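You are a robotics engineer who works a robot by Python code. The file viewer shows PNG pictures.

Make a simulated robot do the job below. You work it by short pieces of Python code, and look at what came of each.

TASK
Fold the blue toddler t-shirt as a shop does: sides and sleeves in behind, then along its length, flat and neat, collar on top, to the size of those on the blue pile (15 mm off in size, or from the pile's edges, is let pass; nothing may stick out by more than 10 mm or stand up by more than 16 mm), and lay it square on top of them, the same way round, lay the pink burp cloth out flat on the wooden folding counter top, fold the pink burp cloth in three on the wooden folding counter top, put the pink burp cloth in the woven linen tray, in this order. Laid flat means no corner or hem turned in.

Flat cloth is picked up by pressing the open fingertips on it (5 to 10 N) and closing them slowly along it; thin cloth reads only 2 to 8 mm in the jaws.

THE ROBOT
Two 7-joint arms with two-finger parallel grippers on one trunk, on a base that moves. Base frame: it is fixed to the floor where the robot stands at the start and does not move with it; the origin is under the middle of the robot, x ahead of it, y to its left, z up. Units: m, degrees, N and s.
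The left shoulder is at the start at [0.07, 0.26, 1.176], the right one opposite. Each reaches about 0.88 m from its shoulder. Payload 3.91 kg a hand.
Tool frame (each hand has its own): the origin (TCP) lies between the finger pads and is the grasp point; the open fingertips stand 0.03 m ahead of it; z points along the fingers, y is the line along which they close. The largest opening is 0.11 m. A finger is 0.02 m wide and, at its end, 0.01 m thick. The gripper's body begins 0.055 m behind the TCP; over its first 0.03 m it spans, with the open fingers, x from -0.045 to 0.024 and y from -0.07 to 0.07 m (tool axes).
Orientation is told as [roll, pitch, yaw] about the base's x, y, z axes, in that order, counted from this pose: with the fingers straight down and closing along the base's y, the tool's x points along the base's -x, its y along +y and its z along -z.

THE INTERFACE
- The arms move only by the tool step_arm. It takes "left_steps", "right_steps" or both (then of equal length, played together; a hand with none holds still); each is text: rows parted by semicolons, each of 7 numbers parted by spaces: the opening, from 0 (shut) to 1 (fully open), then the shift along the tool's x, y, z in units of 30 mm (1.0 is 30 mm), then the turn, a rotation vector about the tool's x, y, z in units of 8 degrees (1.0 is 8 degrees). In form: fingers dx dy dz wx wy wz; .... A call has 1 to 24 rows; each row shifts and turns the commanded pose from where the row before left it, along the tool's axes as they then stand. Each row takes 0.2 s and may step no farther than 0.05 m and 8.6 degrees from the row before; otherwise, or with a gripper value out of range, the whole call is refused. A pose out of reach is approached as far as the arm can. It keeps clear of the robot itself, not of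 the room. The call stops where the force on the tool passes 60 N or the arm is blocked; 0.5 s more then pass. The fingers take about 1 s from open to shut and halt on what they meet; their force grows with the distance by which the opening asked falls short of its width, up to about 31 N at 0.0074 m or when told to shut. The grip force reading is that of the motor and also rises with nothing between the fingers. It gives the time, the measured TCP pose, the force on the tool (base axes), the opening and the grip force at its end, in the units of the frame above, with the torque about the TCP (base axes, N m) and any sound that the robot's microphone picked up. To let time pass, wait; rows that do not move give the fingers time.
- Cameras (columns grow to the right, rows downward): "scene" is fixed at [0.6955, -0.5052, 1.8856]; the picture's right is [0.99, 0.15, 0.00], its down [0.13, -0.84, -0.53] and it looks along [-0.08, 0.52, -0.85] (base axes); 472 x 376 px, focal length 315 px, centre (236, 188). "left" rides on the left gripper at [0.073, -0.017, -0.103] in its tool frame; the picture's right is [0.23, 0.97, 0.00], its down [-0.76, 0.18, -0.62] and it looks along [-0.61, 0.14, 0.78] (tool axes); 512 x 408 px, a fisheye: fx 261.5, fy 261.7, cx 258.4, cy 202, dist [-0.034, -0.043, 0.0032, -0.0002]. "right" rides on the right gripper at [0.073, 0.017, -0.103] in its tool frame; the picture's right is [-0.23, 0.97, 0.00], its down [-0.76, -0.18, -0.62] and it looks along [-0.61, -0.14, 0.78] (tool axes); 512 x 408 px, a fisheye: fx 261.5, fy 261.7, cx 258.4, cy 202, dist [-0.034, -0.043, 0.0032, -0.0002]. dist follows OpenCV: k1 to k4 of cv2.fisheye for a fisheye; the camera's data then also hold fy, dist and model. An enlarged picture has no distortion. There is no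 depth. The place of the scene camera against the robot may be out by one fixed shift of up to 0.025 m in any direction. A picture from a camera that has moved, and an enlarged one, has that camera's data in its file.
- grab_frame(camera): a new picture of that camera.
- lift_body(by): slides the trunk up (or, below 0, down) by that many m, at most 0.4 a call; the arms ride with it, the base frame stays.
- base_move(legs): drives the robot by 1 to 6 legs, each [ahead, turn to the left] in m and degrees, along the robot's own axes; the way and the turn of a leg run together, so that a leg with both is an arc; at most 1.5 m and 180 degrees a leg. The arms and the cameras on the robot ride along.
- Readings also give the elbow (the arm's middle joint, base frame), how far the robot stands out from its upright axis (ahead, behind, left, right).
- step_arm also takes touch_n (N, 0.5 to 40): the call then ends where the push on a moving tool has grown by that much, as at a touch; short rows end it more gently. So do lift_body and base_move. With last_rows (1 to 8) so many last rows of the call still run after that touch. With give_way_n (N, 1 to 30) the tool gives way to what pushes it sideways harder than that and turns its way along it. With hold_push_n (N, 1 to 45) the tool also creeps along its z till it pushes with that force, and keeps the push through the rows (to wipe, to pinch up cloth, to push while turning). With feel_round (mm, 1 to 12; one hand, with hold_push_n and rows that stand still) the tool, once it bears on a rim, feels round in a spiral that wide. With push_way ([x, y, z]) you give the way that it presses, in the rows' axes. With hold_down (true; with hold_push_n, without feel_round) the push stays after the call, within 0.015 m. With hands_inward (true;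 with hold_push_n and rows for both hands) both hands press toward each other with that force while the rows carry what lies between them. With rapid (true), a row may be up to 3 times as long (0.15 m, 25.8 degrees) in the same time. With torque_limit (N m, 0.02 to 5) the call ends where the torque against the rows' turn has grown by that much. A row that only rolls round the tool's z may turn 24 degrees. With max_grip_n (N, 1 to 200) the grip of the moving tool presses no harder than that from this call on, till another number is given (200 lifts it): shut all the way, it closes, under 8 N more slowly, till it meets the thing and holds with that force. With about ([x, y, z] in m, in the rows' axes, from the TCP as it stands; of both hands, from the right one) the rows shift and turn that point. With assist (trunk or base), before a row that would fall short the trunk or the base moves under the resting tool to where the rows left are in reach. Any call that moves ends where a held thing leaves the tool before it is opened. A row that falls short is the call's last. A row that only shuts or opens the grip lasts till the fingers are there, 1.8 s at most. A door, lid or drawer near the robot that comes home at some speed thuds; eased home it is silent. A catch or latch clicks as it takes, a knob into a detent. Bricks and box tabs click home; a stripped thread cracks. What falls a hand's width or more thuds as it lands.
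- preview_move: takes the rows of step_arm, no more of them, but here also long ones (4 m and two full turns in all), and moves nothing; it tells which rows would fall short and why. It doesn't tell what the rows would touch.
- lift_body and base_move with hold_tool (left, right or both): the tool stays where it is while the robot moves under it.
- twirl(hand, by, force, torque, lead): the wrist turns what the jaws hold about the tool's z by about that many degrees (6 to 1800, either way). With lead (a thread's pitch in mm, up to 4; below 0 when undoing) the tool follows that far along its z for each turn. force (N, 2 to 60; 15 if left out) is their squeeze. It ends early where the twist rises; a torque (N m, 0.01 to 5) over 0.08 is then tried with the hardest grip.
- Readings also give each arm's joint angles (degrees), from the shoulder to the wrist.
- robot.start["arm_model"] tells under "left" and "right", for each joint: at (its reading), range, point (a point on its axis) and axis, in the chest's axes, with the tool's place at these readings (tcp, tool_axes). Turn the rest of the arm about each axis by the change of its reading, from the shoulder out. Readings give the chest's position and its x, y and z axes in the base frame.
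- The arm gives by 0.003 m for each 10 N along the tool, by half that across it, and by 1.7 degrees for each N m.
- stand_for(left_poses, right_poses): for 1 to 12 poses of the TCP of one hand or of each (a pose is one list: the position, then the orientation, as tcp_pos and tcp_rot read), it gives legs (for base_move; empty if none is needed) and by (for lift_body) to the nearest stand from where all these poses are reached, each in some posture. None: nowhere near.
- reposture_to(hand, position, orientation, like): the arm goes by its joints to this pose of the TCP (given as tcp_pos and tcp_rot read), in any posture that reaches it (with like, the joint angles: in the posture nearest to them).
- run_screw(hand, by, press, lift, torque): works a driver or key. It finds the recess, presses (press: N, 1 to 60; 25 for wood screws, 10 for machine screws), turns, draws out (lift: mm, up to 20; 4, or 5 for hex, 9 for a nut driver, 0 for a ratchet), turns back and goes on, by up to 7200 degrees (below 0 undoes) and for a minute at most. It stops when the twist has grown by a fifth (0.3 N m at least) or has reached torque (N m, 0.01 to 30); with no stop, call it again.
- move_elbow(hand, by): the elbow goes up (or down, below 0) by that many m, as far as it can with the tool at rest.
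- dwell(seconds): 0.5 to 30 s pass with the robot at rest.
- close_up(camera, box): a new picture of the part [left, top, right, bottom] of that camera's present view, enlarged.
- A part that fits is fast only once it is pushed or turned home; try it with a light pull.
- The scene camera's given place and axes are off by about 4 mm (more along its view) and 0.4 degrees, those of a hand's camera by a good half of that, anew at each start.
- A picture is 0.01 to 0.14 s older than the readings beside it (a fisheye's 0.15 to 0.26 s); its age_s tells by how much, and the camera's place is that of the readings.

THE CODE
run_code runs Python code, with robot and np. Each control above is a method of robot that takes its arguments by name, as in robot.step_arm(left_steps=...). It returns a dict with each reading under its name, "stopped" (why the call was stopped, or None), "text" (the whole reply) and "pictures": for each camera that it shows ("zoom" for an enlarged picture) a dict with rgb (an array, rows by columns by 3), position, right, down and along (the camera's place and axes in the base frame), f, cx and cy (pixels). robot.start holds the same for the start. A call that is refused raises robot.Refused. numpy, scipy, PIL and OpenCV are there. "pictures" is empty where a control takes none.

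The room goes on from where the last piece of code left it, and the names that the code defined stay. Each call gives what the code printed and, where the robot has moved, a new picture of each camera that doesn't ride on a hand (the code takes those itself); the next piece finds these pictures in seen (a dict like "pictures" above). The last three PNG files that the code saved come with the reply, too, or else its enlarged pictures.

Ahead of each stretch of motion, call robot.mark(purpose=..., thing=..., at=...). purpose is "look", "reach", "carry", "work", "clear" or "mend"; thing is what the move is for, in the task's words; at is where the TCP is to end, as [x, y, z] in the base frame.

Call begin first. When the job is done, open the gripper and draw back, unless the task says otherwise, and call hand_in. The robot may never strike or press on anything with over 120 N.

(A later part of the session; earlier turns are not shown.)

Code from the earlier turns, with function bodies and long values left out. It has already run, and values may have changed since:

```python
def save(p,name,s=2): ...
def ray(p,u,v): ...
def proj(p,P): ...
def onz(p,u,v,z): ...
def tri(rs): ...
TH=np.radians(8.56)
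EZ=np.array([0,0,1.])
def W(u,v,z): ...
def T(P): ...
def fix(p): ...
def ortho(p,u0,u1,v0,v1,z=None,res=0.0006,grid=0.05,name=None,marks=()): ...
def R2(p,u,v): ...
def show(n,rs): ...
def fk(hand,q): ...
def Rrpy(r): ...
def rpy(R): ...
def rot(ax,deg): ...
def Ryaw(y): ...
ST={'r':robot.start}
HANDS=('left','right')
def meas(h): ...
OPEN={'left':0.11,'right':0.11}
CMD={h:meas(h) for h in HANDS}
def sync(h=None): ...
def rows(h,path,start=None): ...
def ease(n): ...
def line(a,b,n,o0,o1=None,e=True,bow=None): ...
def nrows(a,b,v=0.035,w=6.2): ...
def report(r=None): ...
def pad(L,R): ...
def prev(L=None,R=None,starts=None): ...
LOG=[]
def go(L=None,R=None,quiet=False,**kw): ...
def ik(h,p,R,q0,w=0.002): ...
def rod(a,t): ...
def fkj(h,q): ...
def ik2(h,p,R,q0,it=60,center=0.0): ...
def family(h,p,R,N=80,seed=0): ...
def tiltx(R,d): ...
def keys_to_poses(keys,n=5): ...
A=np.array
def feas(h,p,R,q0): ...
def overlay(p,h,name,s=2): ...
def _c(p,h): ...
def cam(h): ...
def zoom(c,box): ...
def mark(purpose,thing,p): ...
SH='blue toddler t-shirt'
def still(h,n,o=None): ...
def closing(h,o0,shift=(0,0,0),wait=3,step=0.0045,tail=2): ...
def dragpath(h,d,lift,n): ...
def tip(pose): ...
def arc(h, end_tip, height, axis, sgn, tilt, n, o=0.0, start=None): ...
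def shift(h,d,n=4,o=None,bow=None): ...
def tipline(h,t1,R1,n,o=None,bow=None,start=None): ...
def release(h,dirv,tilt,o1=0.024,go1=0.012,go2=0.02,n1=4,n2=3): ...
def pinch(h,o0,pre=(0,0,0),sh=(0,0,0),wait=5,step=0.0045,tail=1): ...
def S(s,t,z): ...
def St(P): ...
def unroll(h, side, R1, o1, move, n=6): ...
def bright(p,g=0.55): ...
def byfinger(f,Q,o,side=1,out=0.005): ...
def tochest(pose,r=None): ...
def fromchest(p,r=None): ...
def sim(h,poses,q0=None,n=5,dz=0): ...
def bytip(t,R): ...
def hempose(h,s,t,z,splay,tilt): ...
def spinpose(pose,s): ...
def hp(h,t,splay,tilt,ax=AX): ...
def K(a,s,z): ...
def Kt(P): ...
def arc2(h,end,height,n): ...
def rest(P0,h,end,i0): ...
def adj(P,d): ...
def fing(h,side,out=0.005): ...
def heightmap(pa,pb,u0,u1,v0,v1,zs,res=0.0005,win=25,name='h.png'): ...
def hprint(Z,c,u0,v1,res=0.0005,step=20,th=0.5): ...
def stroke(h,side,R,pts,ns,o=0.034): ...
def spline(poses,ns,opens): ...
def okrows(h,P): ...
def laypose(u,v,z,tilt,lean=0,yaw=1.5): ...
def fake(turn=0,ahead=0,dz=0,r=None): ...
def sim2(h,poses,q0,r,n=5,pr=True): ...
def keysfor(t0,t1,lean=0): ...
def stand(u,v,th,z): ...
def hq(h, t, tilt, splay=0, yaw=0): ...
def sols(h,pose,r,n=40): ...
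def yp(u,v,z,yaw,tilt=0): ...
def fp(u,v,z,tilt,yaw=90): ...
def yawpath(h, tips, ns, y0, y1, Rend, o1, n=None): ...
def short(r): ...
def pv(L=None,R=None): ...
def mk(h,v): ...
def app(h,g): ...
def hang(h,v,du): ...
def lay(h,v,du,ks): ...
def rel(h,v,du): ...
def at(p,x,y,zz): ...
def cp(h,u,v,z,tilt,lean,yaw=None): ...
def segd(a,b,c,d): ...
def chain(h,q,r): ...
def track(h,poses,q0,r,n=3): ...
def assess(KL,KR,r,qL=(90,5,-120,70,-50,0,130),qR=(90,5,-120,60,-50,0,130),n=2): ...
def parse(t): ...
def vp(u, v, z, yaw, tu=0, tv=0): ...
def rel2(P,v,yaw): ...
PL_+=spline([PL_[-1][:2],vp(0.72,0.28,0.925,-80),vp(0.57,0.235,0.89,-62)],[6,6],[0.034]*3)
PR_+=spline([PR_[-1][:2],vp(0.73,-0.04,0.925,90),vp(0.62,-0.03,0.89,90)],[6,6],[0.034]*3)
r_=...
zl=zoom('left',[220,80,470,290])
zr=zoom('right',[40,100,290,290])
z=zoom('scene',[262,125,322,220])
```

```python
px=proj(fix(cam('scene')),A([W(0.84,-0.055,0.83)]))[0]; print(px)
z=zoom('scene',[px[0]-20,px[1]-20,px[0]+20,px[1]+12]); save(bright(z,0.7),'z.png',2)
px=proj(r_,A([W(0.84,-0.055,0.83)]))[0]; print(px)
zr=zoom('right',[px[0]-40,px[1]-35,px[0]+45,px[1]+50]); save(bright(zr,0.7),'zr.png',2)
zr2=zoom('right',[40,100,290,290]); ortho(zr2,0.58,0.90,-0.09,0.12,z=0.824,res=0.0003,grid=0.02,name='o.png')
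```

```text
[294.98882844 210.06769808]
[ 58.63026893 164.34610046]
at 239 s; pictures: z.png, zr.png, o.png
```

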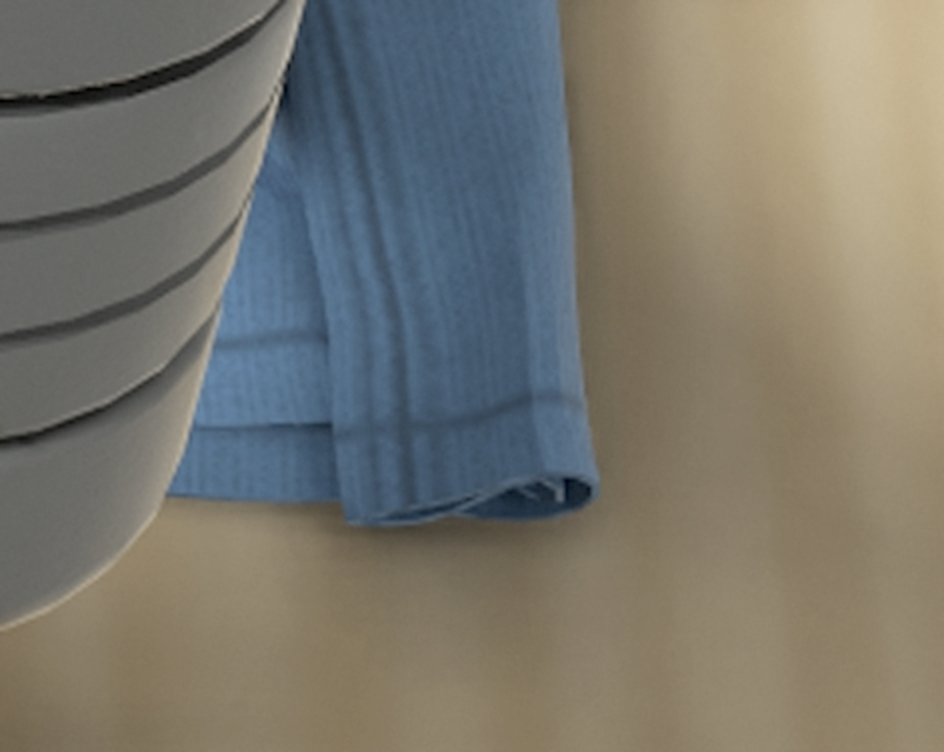

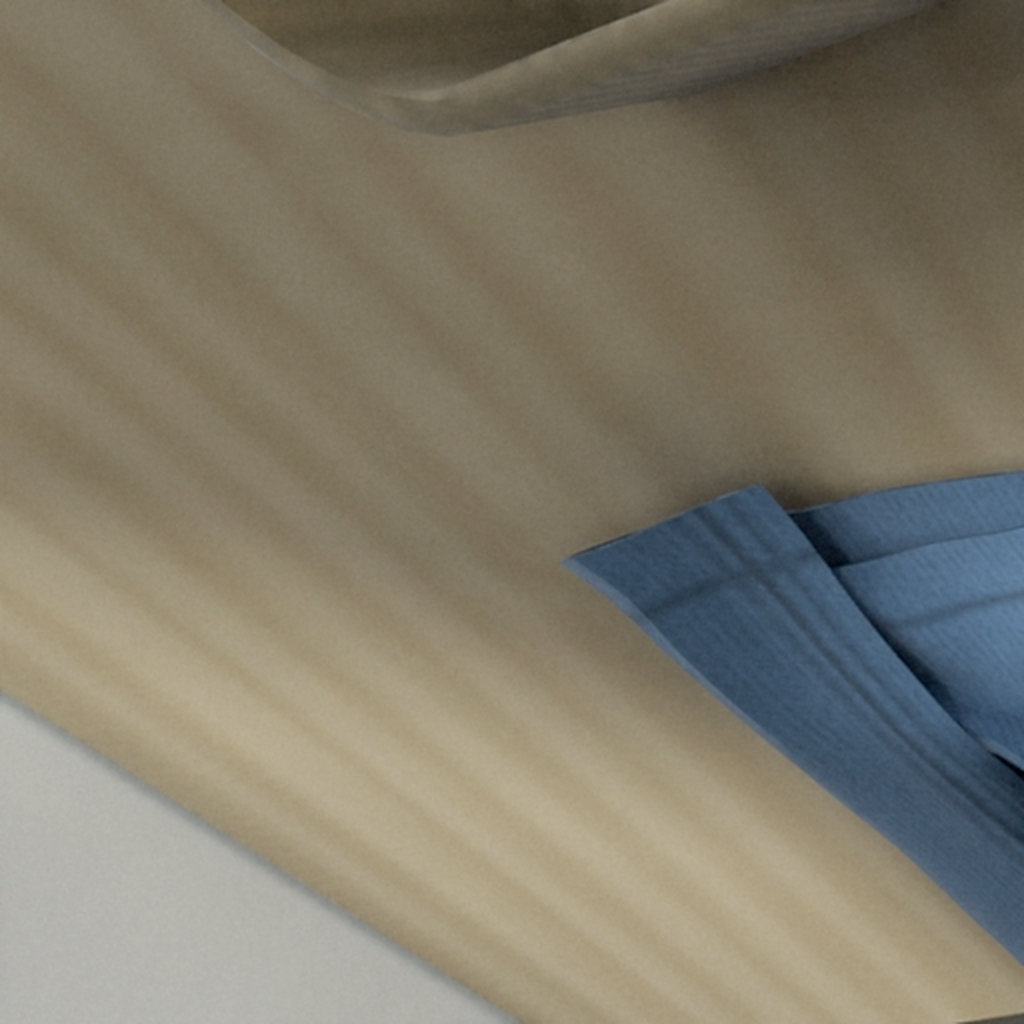

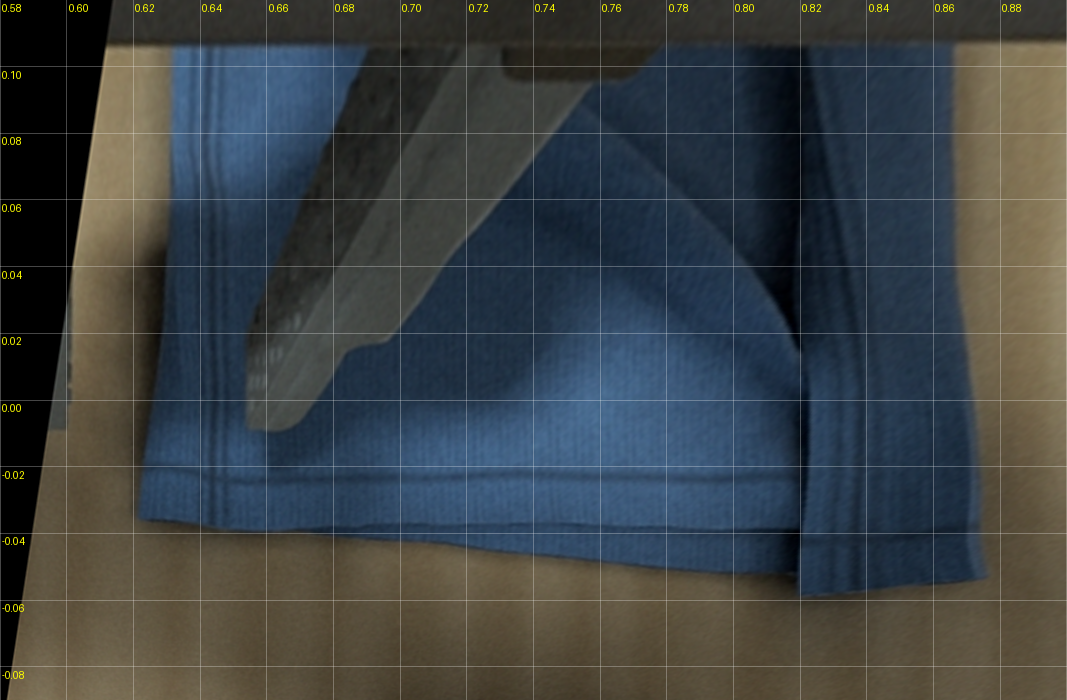

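```python
gL=vp(0.580,0.219,0.828,-55); gR=vp(0.6445,-0.025,0.828,86)
mark('reach',SH,gL[0])
PL_=line(CMD['left'],gL,5,0.034); PR_=line(CMD['right'],gR,5,0.034)
print(pv(PL_,PR_))
go(PL_,PR_,quiet=True)
r=go(pinch('left',0.034,wait=6),pinch('right',0.034,wait=6),hold_push_n=7); sync()
for h in HANDS: CMD[h]=(CMD[h][0]-0.002*EZ,CMD[h][1]); OPEN[h]=0
```

```text
OK
t 245.1 stopped None
left uvz [0.5779 0.2186 0.8526] rot [0.2, -0.1, -46.2] err [-2.1 -0.4 -5.4] F [-0.8  0.7  7.9] open 0.0036 grip 30.9 elbow [0.68 0.41 1.2 ] q [80.6, 6.1, -117.9, 118.4, -68.5, -21.8, 146.2]
right uvz [ 0.6431 -0.0245  0.8527] rot [-0.5, -0.1, 94.5] err [-1.4  0.5 -5.3] F [-0.5 -0.2  6.3] open 0.0022 grip 31.1 elbow [ 0.67 -0.23  1.23] q [83.6, 20.5, -119.2, 113.5, -62.9, -18.0, 93.8]
at 245 s; pictures: scene
```

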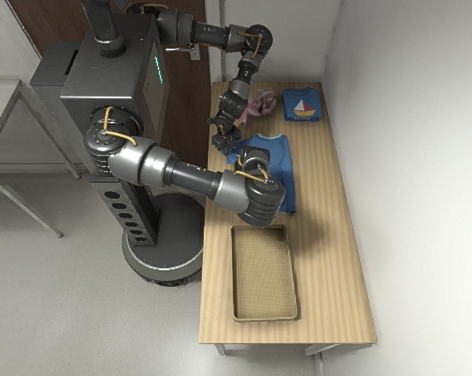

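```python
PL_=line(CMD['left'],vp(0.579,0.221,0.838,-55),6,0); PR_=spline([CMD['right'],vp(0.645,-0.030,0.834,87),vp(0.655,-0.052,0.838,90)],[2,4],[0,0,0])
mark('work',SH,PR_[-1][0]); go(PL_,PR_)
l=cam('left'); r_=cam('right')
zl=zoom('left',[220,80,470,290]); ortho(zl,0.52,0.90,0.08,0.38,z=0.824,res=0.0004,grid=0.05,name='o2.png')
save(bright(r_,0.8),'r.png',2)
z=zoom('scene',[195,105,325,225]); ortho(z,0.48,0.95,-0.10,0.40,z=0.823,res=0.0005,grid=0.05,name='o.png')
```

```text
t 246.8 stopped None
left uvz [0.5794 0.221  0.8675] rot [-0.1, 0.1, -46.5] err [ 0.4  0.  -0.5] F [-0.2 -0.1 -0.1] open 0.0036 grip 31.1 elbow [0.69 0.41 1.22] q [82.4, 6.6, -116.8, 120.5, -69.4, -20.2, 147.5]
right uvz [ 0.6549 -0.0525  0.8676] rot [0.5, -0.2, 98.8] err [-0.1 -0.5 -0.4] F [-0.2  0.6  0.3] open 0.0022 grip 30.3 elbow [ 0.66 -0.26  1.24] q [86.1, 25.1, -119.0, 114.1, -62.8, -14.8, 85.5]
at 247 s; pictures: scene, o2.png, r.png, o.png
```

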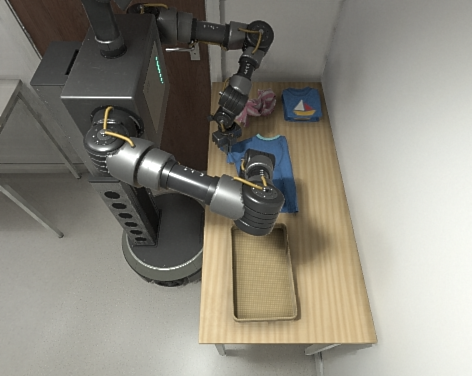

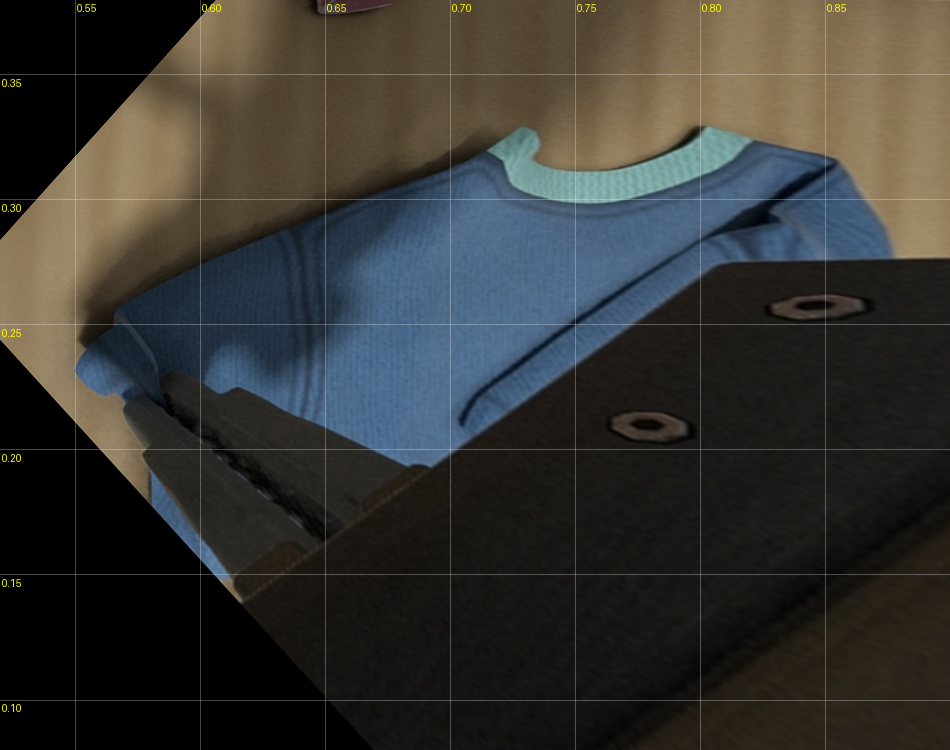

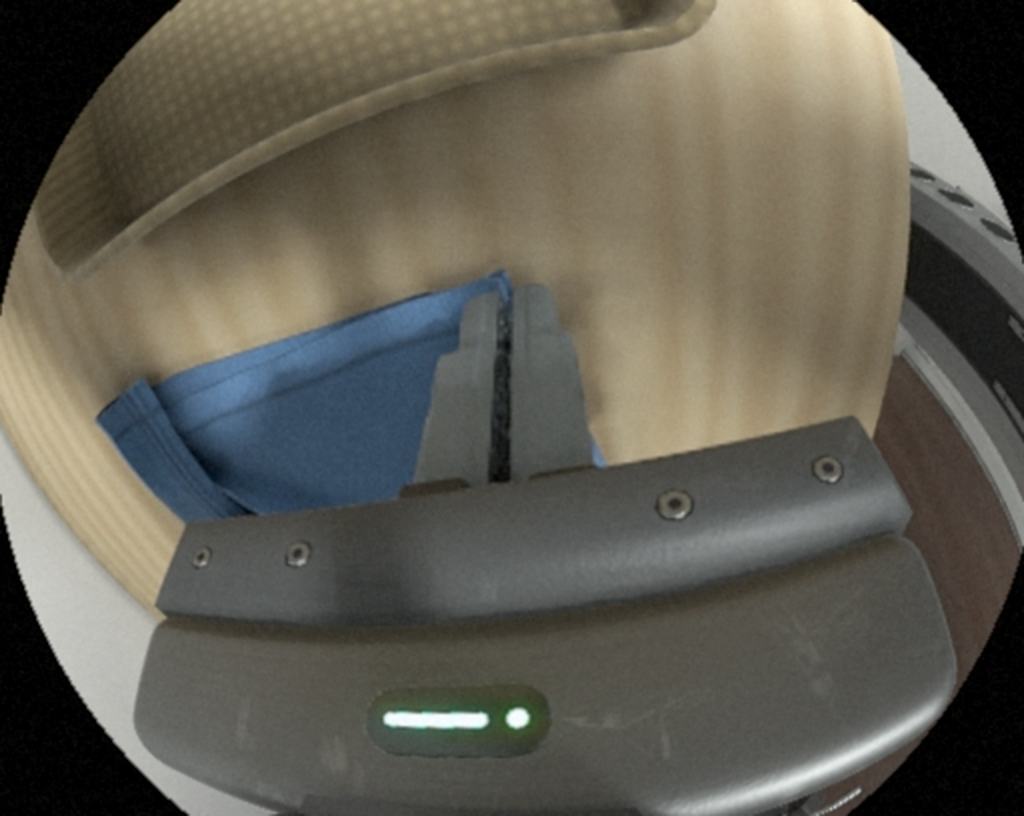

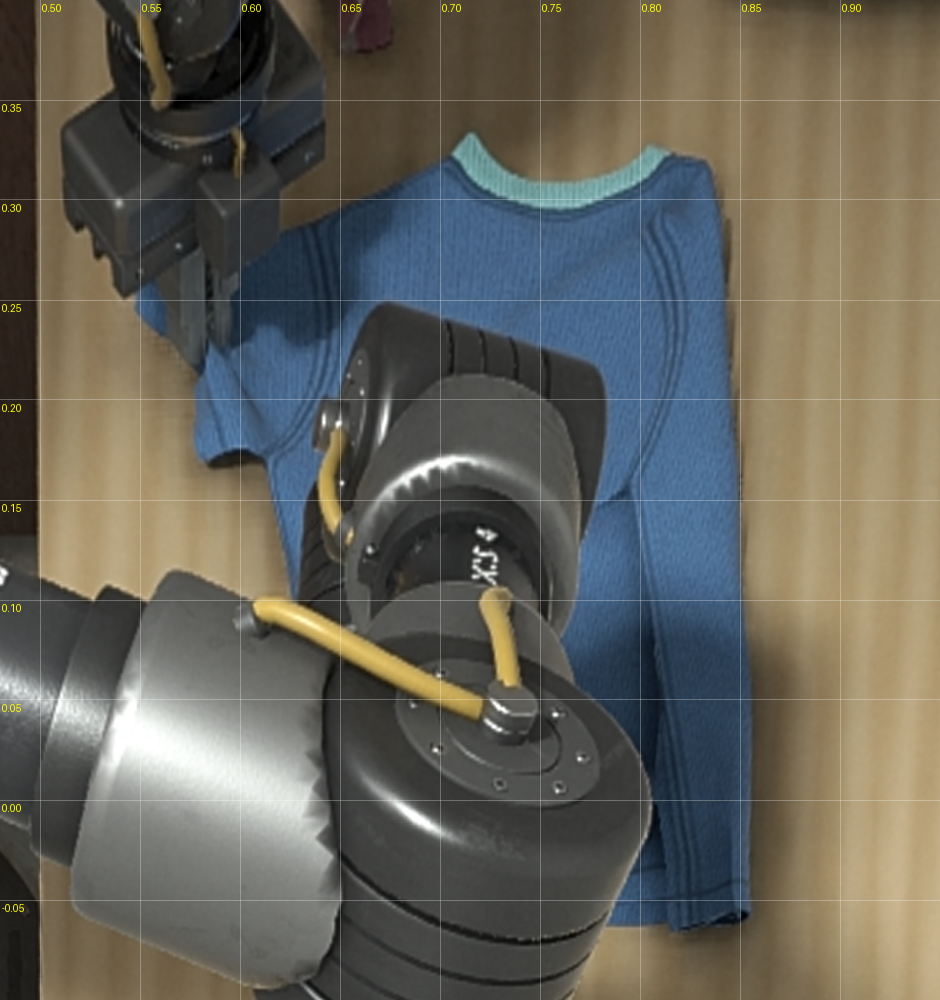

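```python
def wp(u,v,z,yaw,tx):
    # tilt about the tool's own x so that the fingers lean toward -u by tx
    R=Ryaw(yaw); Ra=tiltx(R,tx)
    if T(Ra[:,2])[0]*tx>0: Ra=tiltx(R,-tx)
    return bytip(W(u,v,z),Ra)
eL=wp(0.757,0.226,0.843,-122,28); eR=wp(0.700,-0.052,0.840,91,32)
PL_=spline([CMD['left'],vp(0.615,0.224,0.885,-68,6),vp(0.68,0.228,0.908,-90,0),wp(0.735,0.228,0.880,-112,18),eL],[4,4,4,4],[0]*5)
PR_=spline([CMD['right'],vp(0.664,-0.052,0.850,90,2),vp(0.682,-0.052,0.856,90,-8),wp(0.695,-0.052,0.849,91,22),eR],[4,4,4,4],[0]*5)
print(okrows('left',PL_),okrows('right',PR_),pv(PL_,PR_))
if pv(PL_,PR_)=='OK' and okrows('left',PL_)[1]<8.6:
    mark('work',SH,eL[0]); go(PL_,PR_)
    l=cam('left'); r_=cam('right')
    zl=zoom('left',[100,30,400,260]); ortho(zl,0.62,0.90,0.12,0.38,z=0.828,res=0.0003,grid=0.02,name='o2.png')
    zr=zoom('right',[90,50,390,250]); ortho(zr,0.62,0.90,-0.10,0.10,z=0.828,res=0.0003,grid=0.02,name='o3.png')
    z=zoom('scene',[195,105,325,225]); ortho(z,0.48,0.95,-0.10,0.40,z=0.826,res=0.0005,grid=0.05,name='o.png')
```

```text
(np.float64(0.0198), np.float64(7.09)) (np.float64(0.0069), np.float64(3.51)) left hand would fall short: row 16 (row 16: joint 3 at its end (1 is at the shoulder); short by 0.004 m and 1.0 degrees; another p
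at 247 s; pictures: scene
```

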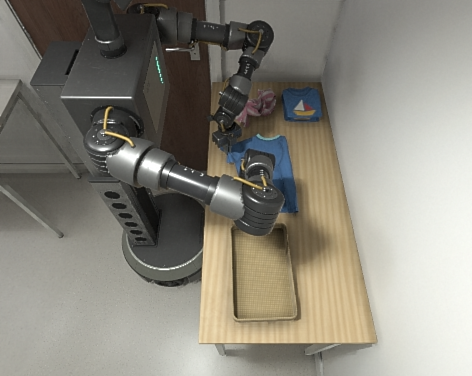

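```python
eL=wp(0.757,0.226,0.843,-120,23)
PL_=spline([CMD['left'],vp(0.615,0.224,0.885,-68,6),vp(0.68,0.228,0.908,-90,0),wp(0.735,0.228,0.880,-111,15),eL],[4,4,4,4],[0]*5)
print(okrows('left',PL_),okrows('right',PR_),pv(PL_,PR_))
def views():
    global zl,zr,z
    zl=zoom('left',[100,30,400,260]); ortho(zl,0.62,0.90,0.12,0.38,z=0.828,res=0.0003,grid=0.02,name='o2.png')
    zr=zoom('right',[90,50,390,250]); ortho(zr,0.62,0.90,-0.10,0.10,z=0.828,res=0.0003,grid=0.02,name='o3.png')
    z=zoom('scene',[195,105,325,225]); ortho(z,0.48,0.95,-0.10,0.40,z=0.826,res=0.0005,grid=0.05,name='o.png')
if pv(PL_,PR_)=='OK' and okrows('left',PL_)[1]<8.6:
    mark('work',SH,eL[0]); go(PL_,PR_); views()
```

```text
(np.float64(0.0198), np.float64(6.44)) (np.float64(0.0069), np.float64(3.51)) OK
t 250.7 stopped None
left uvz [0.7678 0.22   0.8697] rot [-22.8, 0.1, -111.5] err [ 0.6 -0.2 -0.9] F [-0.3 -0.3 -0.4] open 0.0035 grip 31.2 elbow [0.67 0.29 1.24] q [86.6, -12.8, -137.7, 50.5, -69.6, 39.3, 33.4]
right uvz [ 0.7158 -0.0521  0.8646] rot [32.1, 0.0, 99.5] err [-0.1 -0.4 -0.8] F [0.2 1.  0.5] open 0.0022 grip 31.0 elbow [ 0.68 -0.16  1.23] q [84.3, 9.4, -125.0, 65.6, -74.0, 35.4, 51.7]
at 252 s; pictures: scene, o2.png, o3.png, o.png
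```

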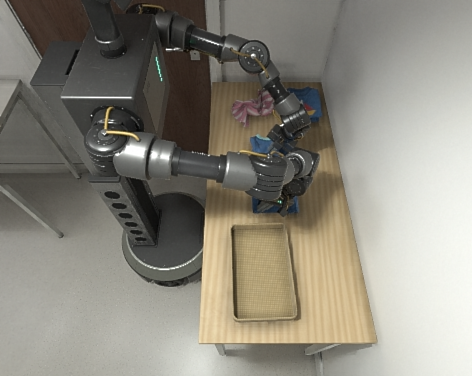

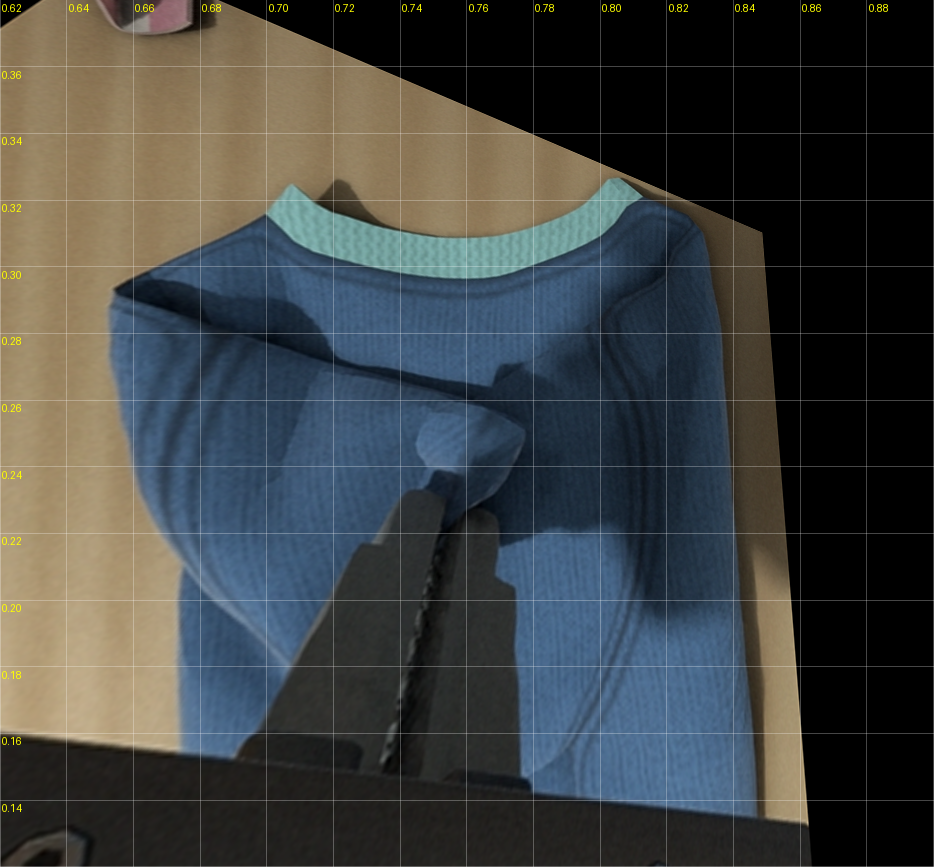

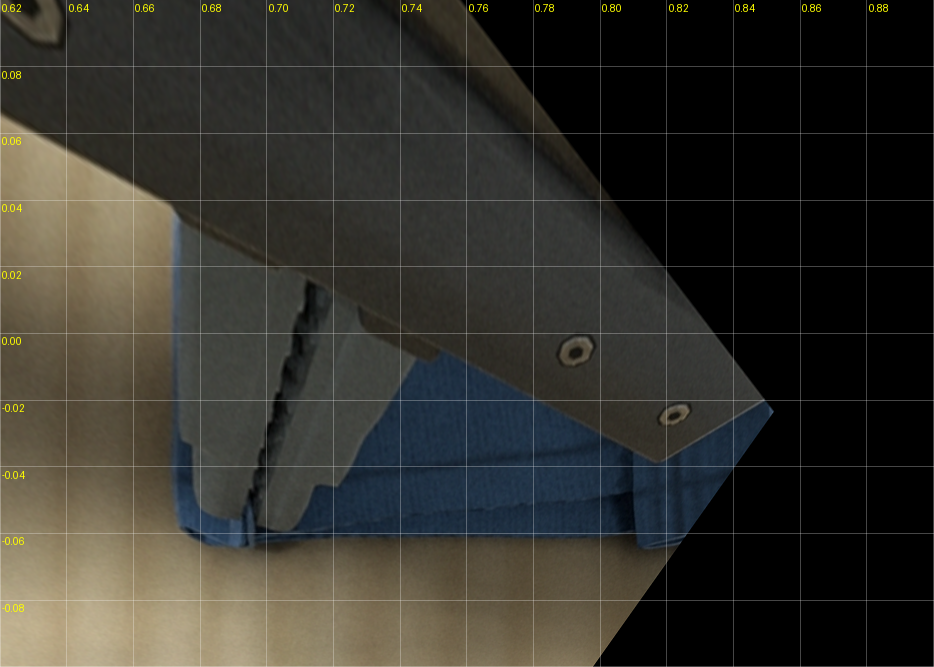

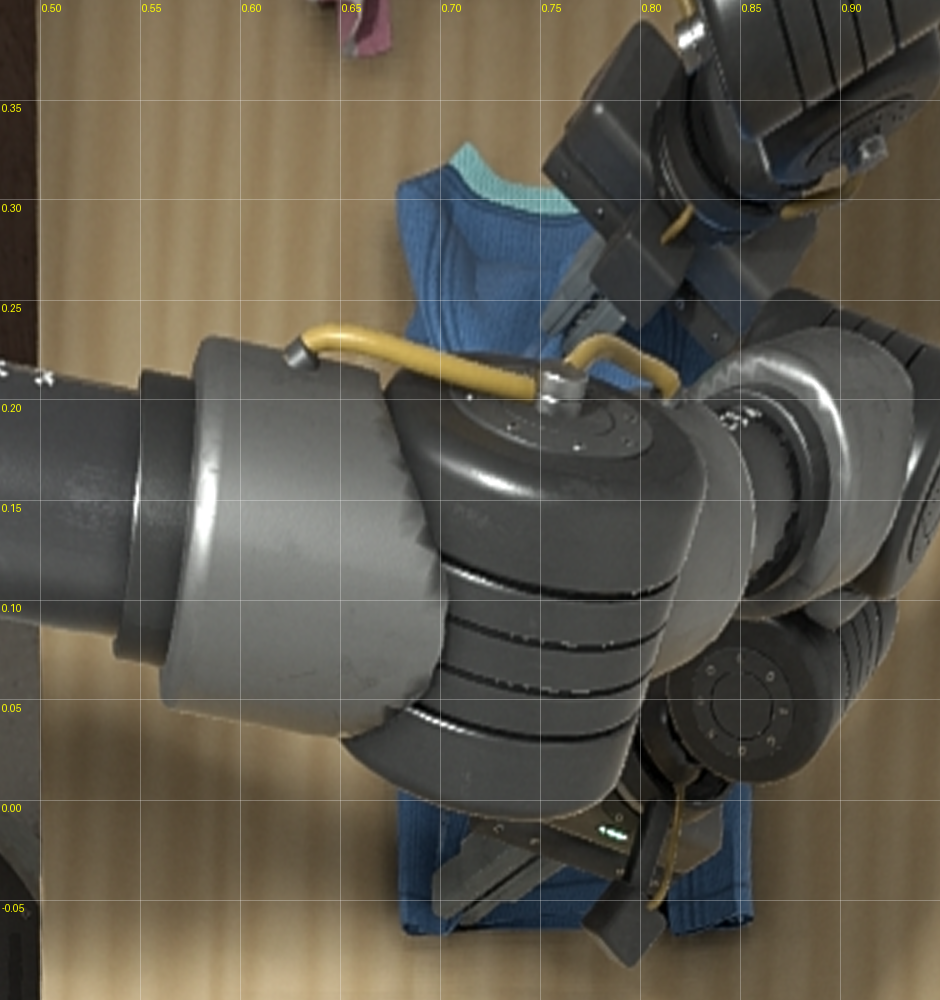

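```python
def fpath(h,side,start,keys,ns,opens):
    # keys: (finger point, R); the finger 'side' follows the points
    p,R=start; f0=p+0.03*R[:,2]+side*(opens[0]/2+0.005)*R[:,1]
    S=spline([(f0,R)]+keys,ns,opens)
    return [(*byfinger(f,Q,o,side),o) for f,Q,o in S]
PR_=line(CMD['right'],wp(0.712,-0.052,0.839,91,32),3,0); PL_=line(CMD['left'],wp(0.759,0.226,0.842,-120,23),3,0)
sL,sR=PL_[-1][:2],PR_[-1][:2]
def hold_open(h,side,st):
    p,R=st; f0=p+0.03*R[:,2]+side*(0.0018+0.005)*R[:,1]
    return [(*byfinger(f0,R,o,side),o) for o in (0.012,0.02)]
a=hold_open('left',-1,sL); b=hold_open('right',1,sR)
PL_+=a+fpath('left',-1,a[-1][:2],[(W(0.778,0.213,0.841),wp(0,0,0,-122,10)[1]),(W(0.808,0.192,0.840),Ryaw(-124)),(W(0.815,0.187,0.87),Ryaw(-120))],[3,4,2],[0.02,0.034,0.04,0.04])
PR_+=b+fpath('right',1,b[-1][:2],[(W(0.732,-0.051,0.836),wp(0,0,0,91,16)[1]),(W(0.764,-0.050,0.834),Ryaw(90)),(W(0.770,-0.050,0.865),Ryaw(90))],[3,4,2],[0.02,0.034,0.04,0.04])
print(okrows('left',PL_),okrows('right',PR_),pv(PL_,PR_))
print(np.round([T(tip(p[:2])) for p in PR_],3))
if pv(PL_,PR_)=='OK':
    mark('work',SH,PL_[-1][0]); go(PL_,PR_); views()
```

```text
(np.float64(0.0168), np.float64(4.38)) (np.float64(0.0172), np.float64(5.33)) OK
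[[ 0.703 -0.052  0.84 ]
 [ 0.709 -0.052  0.839]
 [ 0.712 -0.052  0.839]
 [ 0.716 -0.052  0.837]
 [ 0.719 -0.052  0.835]
 [ 0.729 -0.052  0.833]
 [ 0.741 -0.051  0.83 ]
 [ 0.753 -0.051  0.83 ]
 [ 0.764 -0.05   0.83 ]
 [ 0.774 -0.05   0.831]
 [ 0.783 -0.05   0.832]
 [ 0.789 -0.05   0.834]
 [ 0.793 -0.05   0.848]
 [ 0.795 -0.05   0.865]]
t 257.3 stopped None
left uvz [0.8364 0.1733 0.8988] rot [0.1, 0.1, -111.5] err [-0.2 -1.2 -1.2] F [-0.3  0.1  0.1] open 0.0385 grip 0.2 elbow [0.69 0.33 1.26] q [89.6, -5.5, -122.5, 58.6, -61.3, 15.8, 38.7]
right uvz [ 0.7955 -0.0501  0.8938] rot [0.3, 0.1, 98.7] err [ 0.5 -0.1 -1.2] F [-0.2  0.3  0.2] open 0.0392 grip 0.1 elbow [ 0.67 -0.22  1.27] q [90.5, 18.5, -118.6, 84.1, -61.9, 3.5, 65.6]
at 257 s; pictures: scene, o2.png, o3.png, o.png
```

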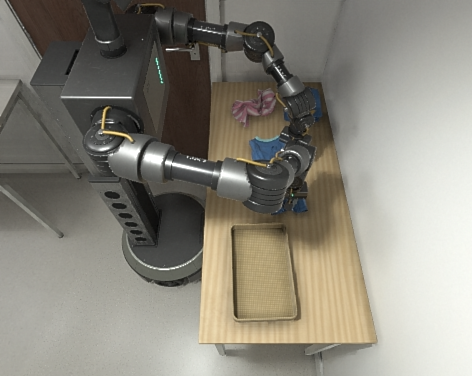

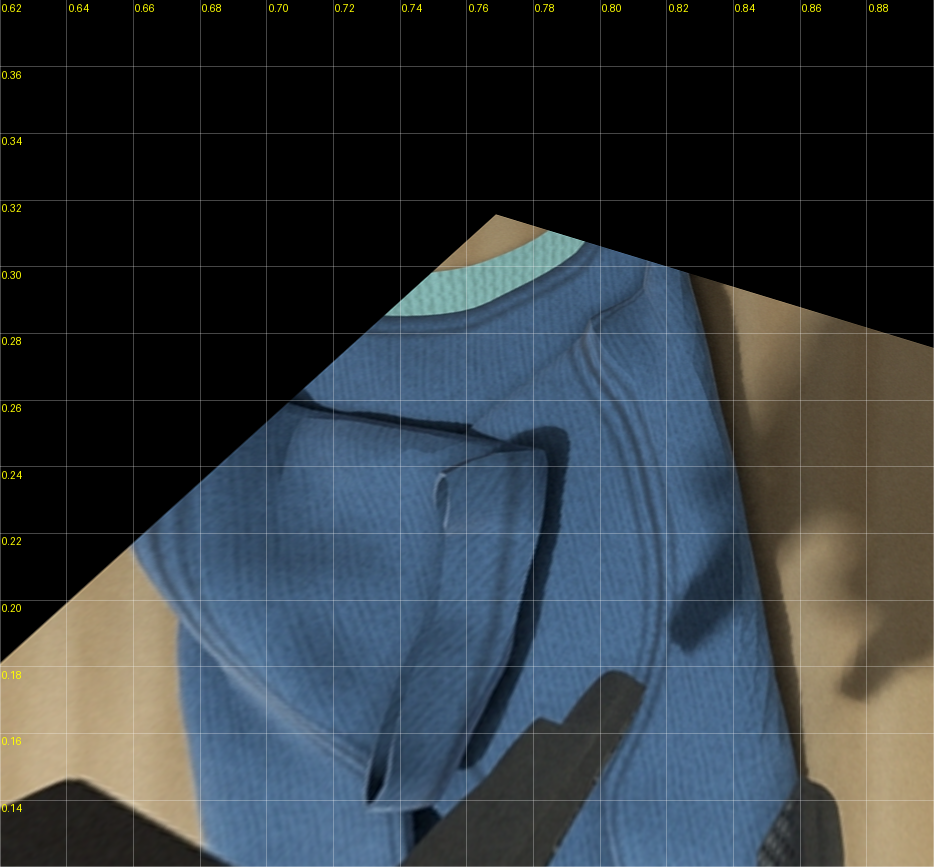

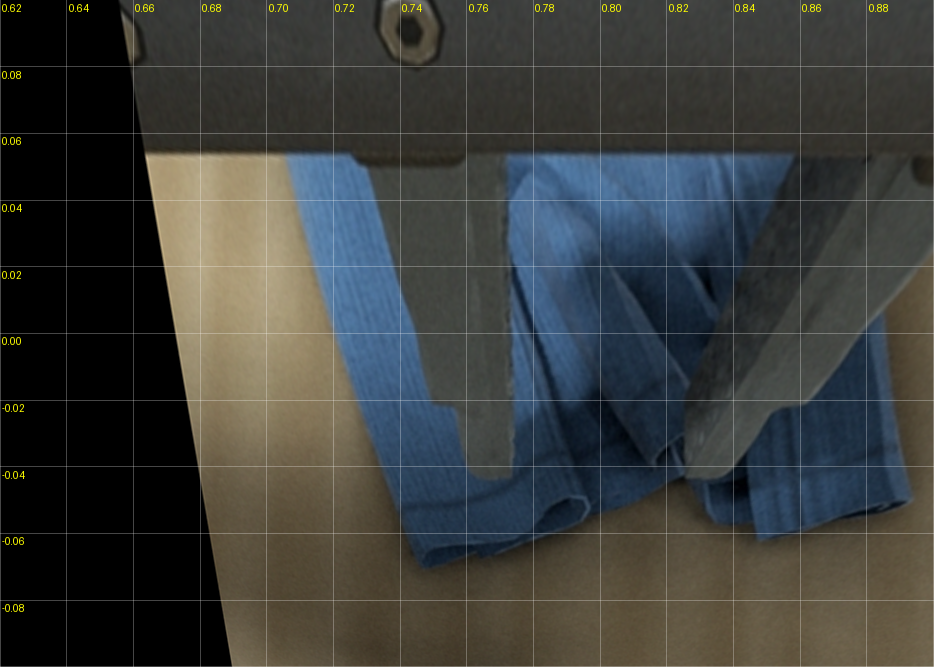

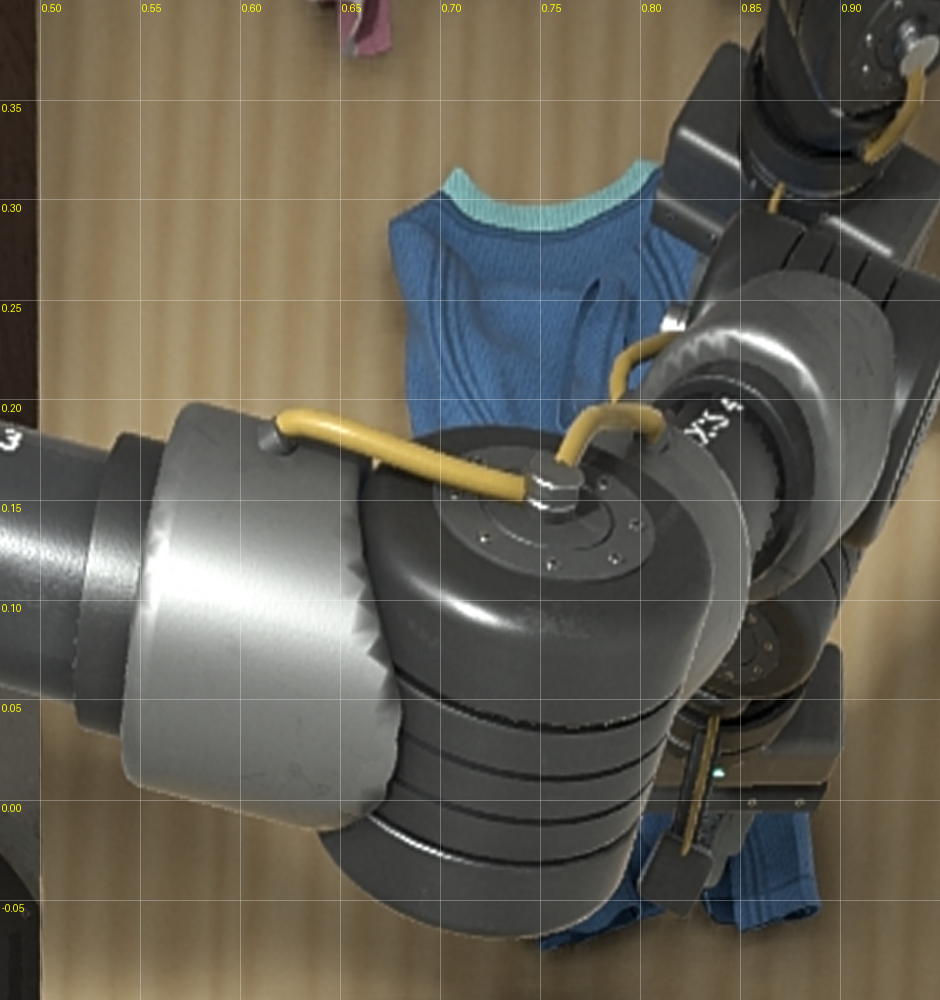

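```python
r_=cam('right'); l=cam('left')
zr=zoom('right',[150,50,400,240]); save(bright(zr,0.7),'zr.png',2)
save(bright(l,0.7),'l.png',2)
z=zoom('scene',[262,188,318,226]); save(bright(z,0.7),'z.png',2)
```

```text
at 257 s; pictures: zr.png, l.png, z.png
```

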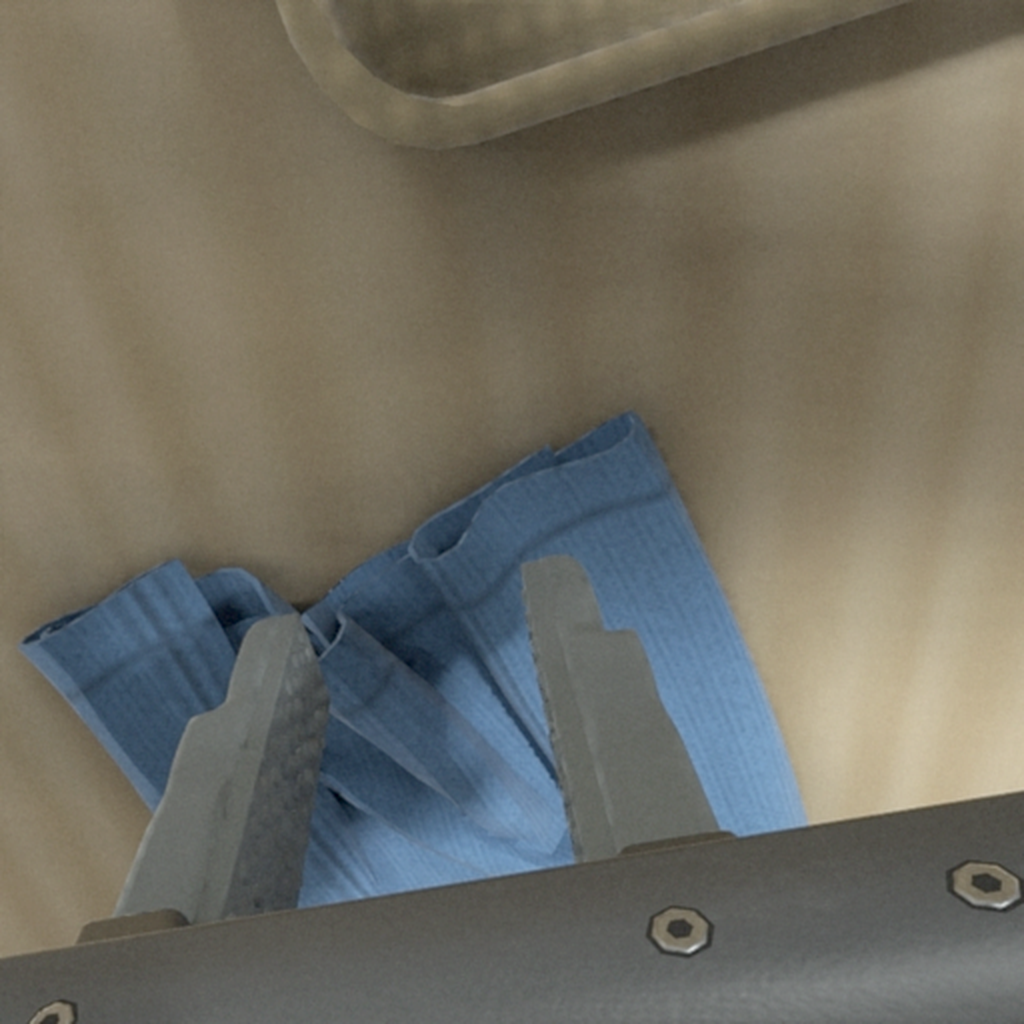

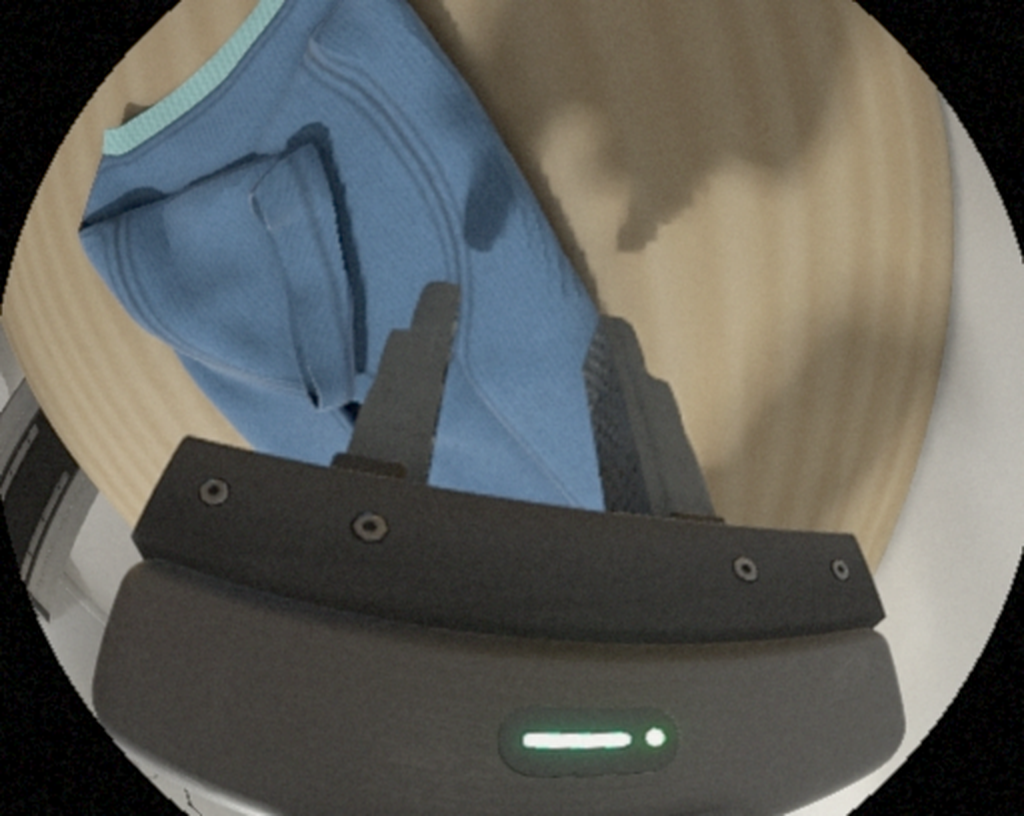

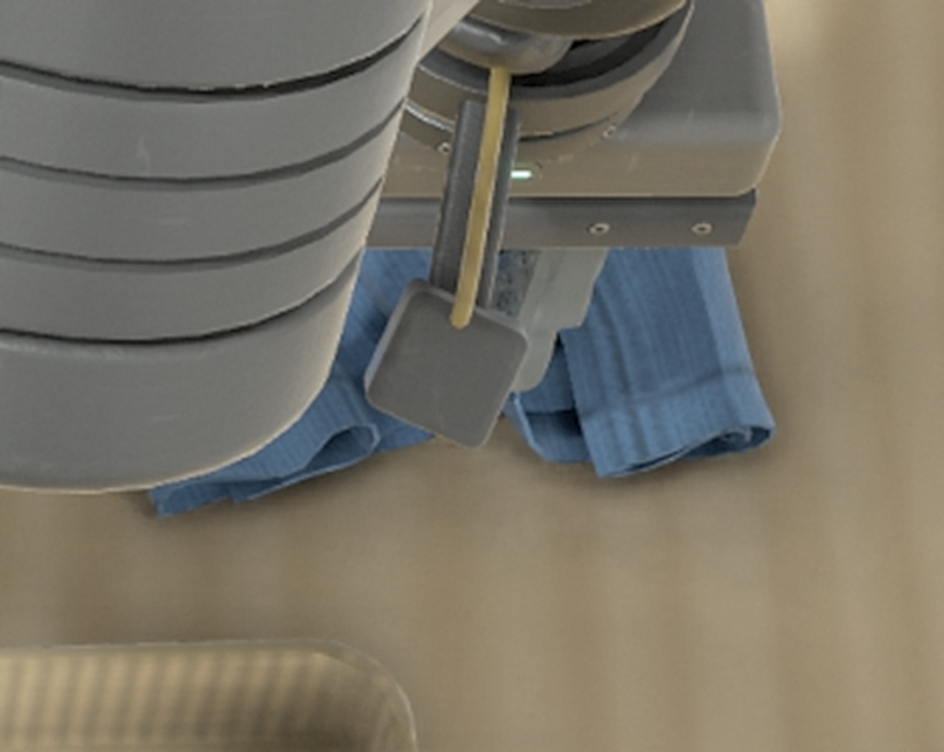

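```python
g=vp(0.816,-0.044,0.833,98)
PR_=spline([CMD['right'],vp(0.812,-0.045,0.862,96),g],[3,4],[0.04,0.074,0.074])
PL_=line(CMD['left'],vp(0.80,0.135,0.885,-85,0,-4),7,0.04,0.085)
print(pv(PL_,PR_))
mark('mend',SH,g[0]); go(PL_,PR_,quiet=True)
p,R=CMD['right']; ydir=R[:,1]*np.sign(-T(R[:,1])[0])   # toward -u
P=[(p,R,0.074)]*5+[(p+ydir*(o-0.074)/2,R,o) for o in (0.079,0.084,0.089,0.094,0.099,0.099)]
go(None,P,hold_push_n=4); sync('right'); OPEN['right']=0.099
zr=zoom('right',[110,50,410,250]); ortho(zr,0.66,0.94,-0.10,0.10,z=0.826,res=0.0003,grid=0.02,name='o3.png')
zl=zoom('left',[60,20,460,290]); ortho(zl,0.62,0.92,0.0,0.34,z=0.828,res=0.0004,grid=0.02,name='o2.png')
```

```text
OK
t 261.6 stopped None
left uvz [0.8009 0.1367 0.9137] rot [-0.7, -3.9, -76.6] err [ 0.9 -0.4 -1.2] F [-0.3  0.1 -0.1] open 0.0853 grip 0.0 elbow [0.69 0.35 1.25] q [86.6, -2.7, -108.5, 66.2, -68.2, 5.7, 75.8]
right uvz [ 0.8043 -0.0455  0.8553] rot [0.2, 0.1, 106.6] err [ 0.7  0.2 -7.7] F [0.9 0.6 3.6] open 0.0994 grip 0.0 elbow [ 0.68 -0.2   1.25] q [86.9, 15.4, -122.1, 77.4, -57.4, 4.0, 55.5]
at 262 s; pictures: scene, o3.png, o2.png
```

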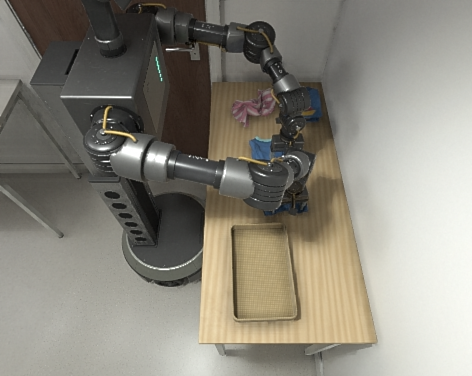

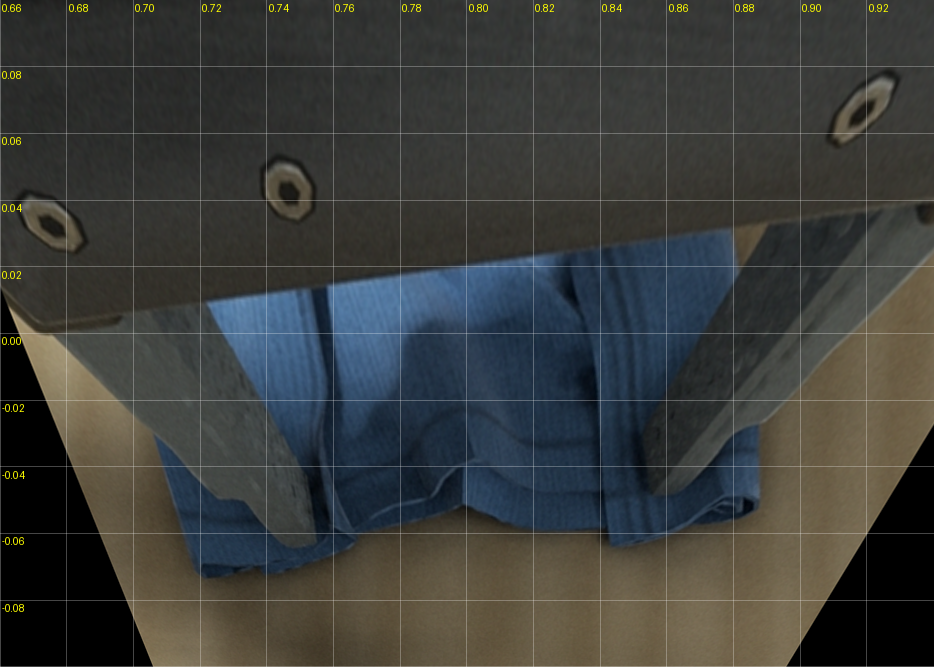

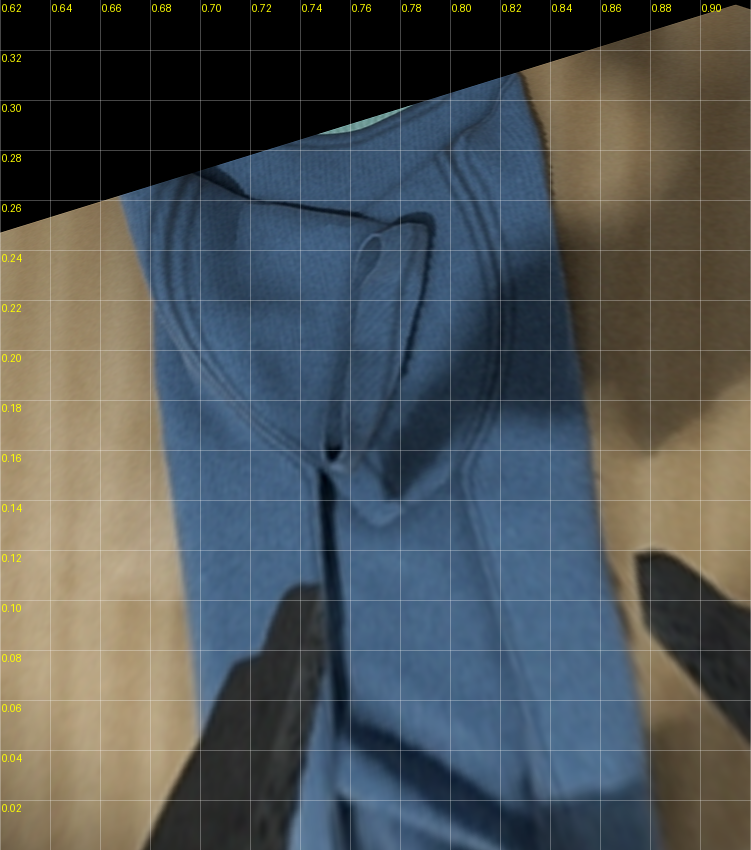

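```python
p,R=CMD['right']
PR_=spline([(p,R),(p+0.03*EZ,R),vp(0.74,-0.10,0.93,94),vp(0.62,-0.15,0.96,90)],[2,4,4],[0.099,0.099,0.09,0.08])
g=vp(0.784,0.110,0.832,-82)
PL_=still('left',3)+line(CMD['left'],g,7,0.085,0.094)
print(pv(PL_,PR_))
mark('reach',SH,g[0]); go(PL_,PR_,quiet=True)
e=vp(0.643,0.131,0.832,-82-97.5)
n=18; P=still('left',4)
for s_ in ease(n):
    P.append((g[0]+(e[0]-g[0])*s_**1.3,Ryaw(-82-97.5*s_),0.094))
print(okrows('left',P),pv(P))
if pv(P)=='OK' and okrows('left',P)[1]<8.6:
    mark('work',SH,e[0]); go(P,None,hold_push_n=4); sync('left')
    z=zoom('scene',[190,110,330,210]); ortho(z,0.44,0.92,0.0,0.30,z=0.826,res=0.0005,grid=0.05,name='o.png')
    l=cam('left'); save(bright(l,0.8),'l.png',2)
```

```text
OK
(np.float64(0.0115), np.float64(7.16)) OK
t 269.1 stopped None
left uvz [0.6438 0.131  0.855 ] rot [0.0, 0.1, -171.0] err [ 0.8  0.  -7. ] F [ 0.8 -0.5  3.4] open 0.0932 grip 0.1 elbow [0.68 0.32 1.25] q [87.8, -7.2, -123.5, 97.8, -57.3, -6.6, 14.7]
right uvz [ 0.6204 -0.1508  0.989 ] rot [0.0, -0.2, 98.5] err [ 0.4 -0.8 -1. ] F [-0.2  0.3  0.3] open 0.0794 grip 0.0 elbow [ 0.59 -0.37  1.34] q [104.4, 44.1, -118.7, 134.8, -69.4, -5.3, 86.6]
at 269 s; pictures: scene, o.png, l.png
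```

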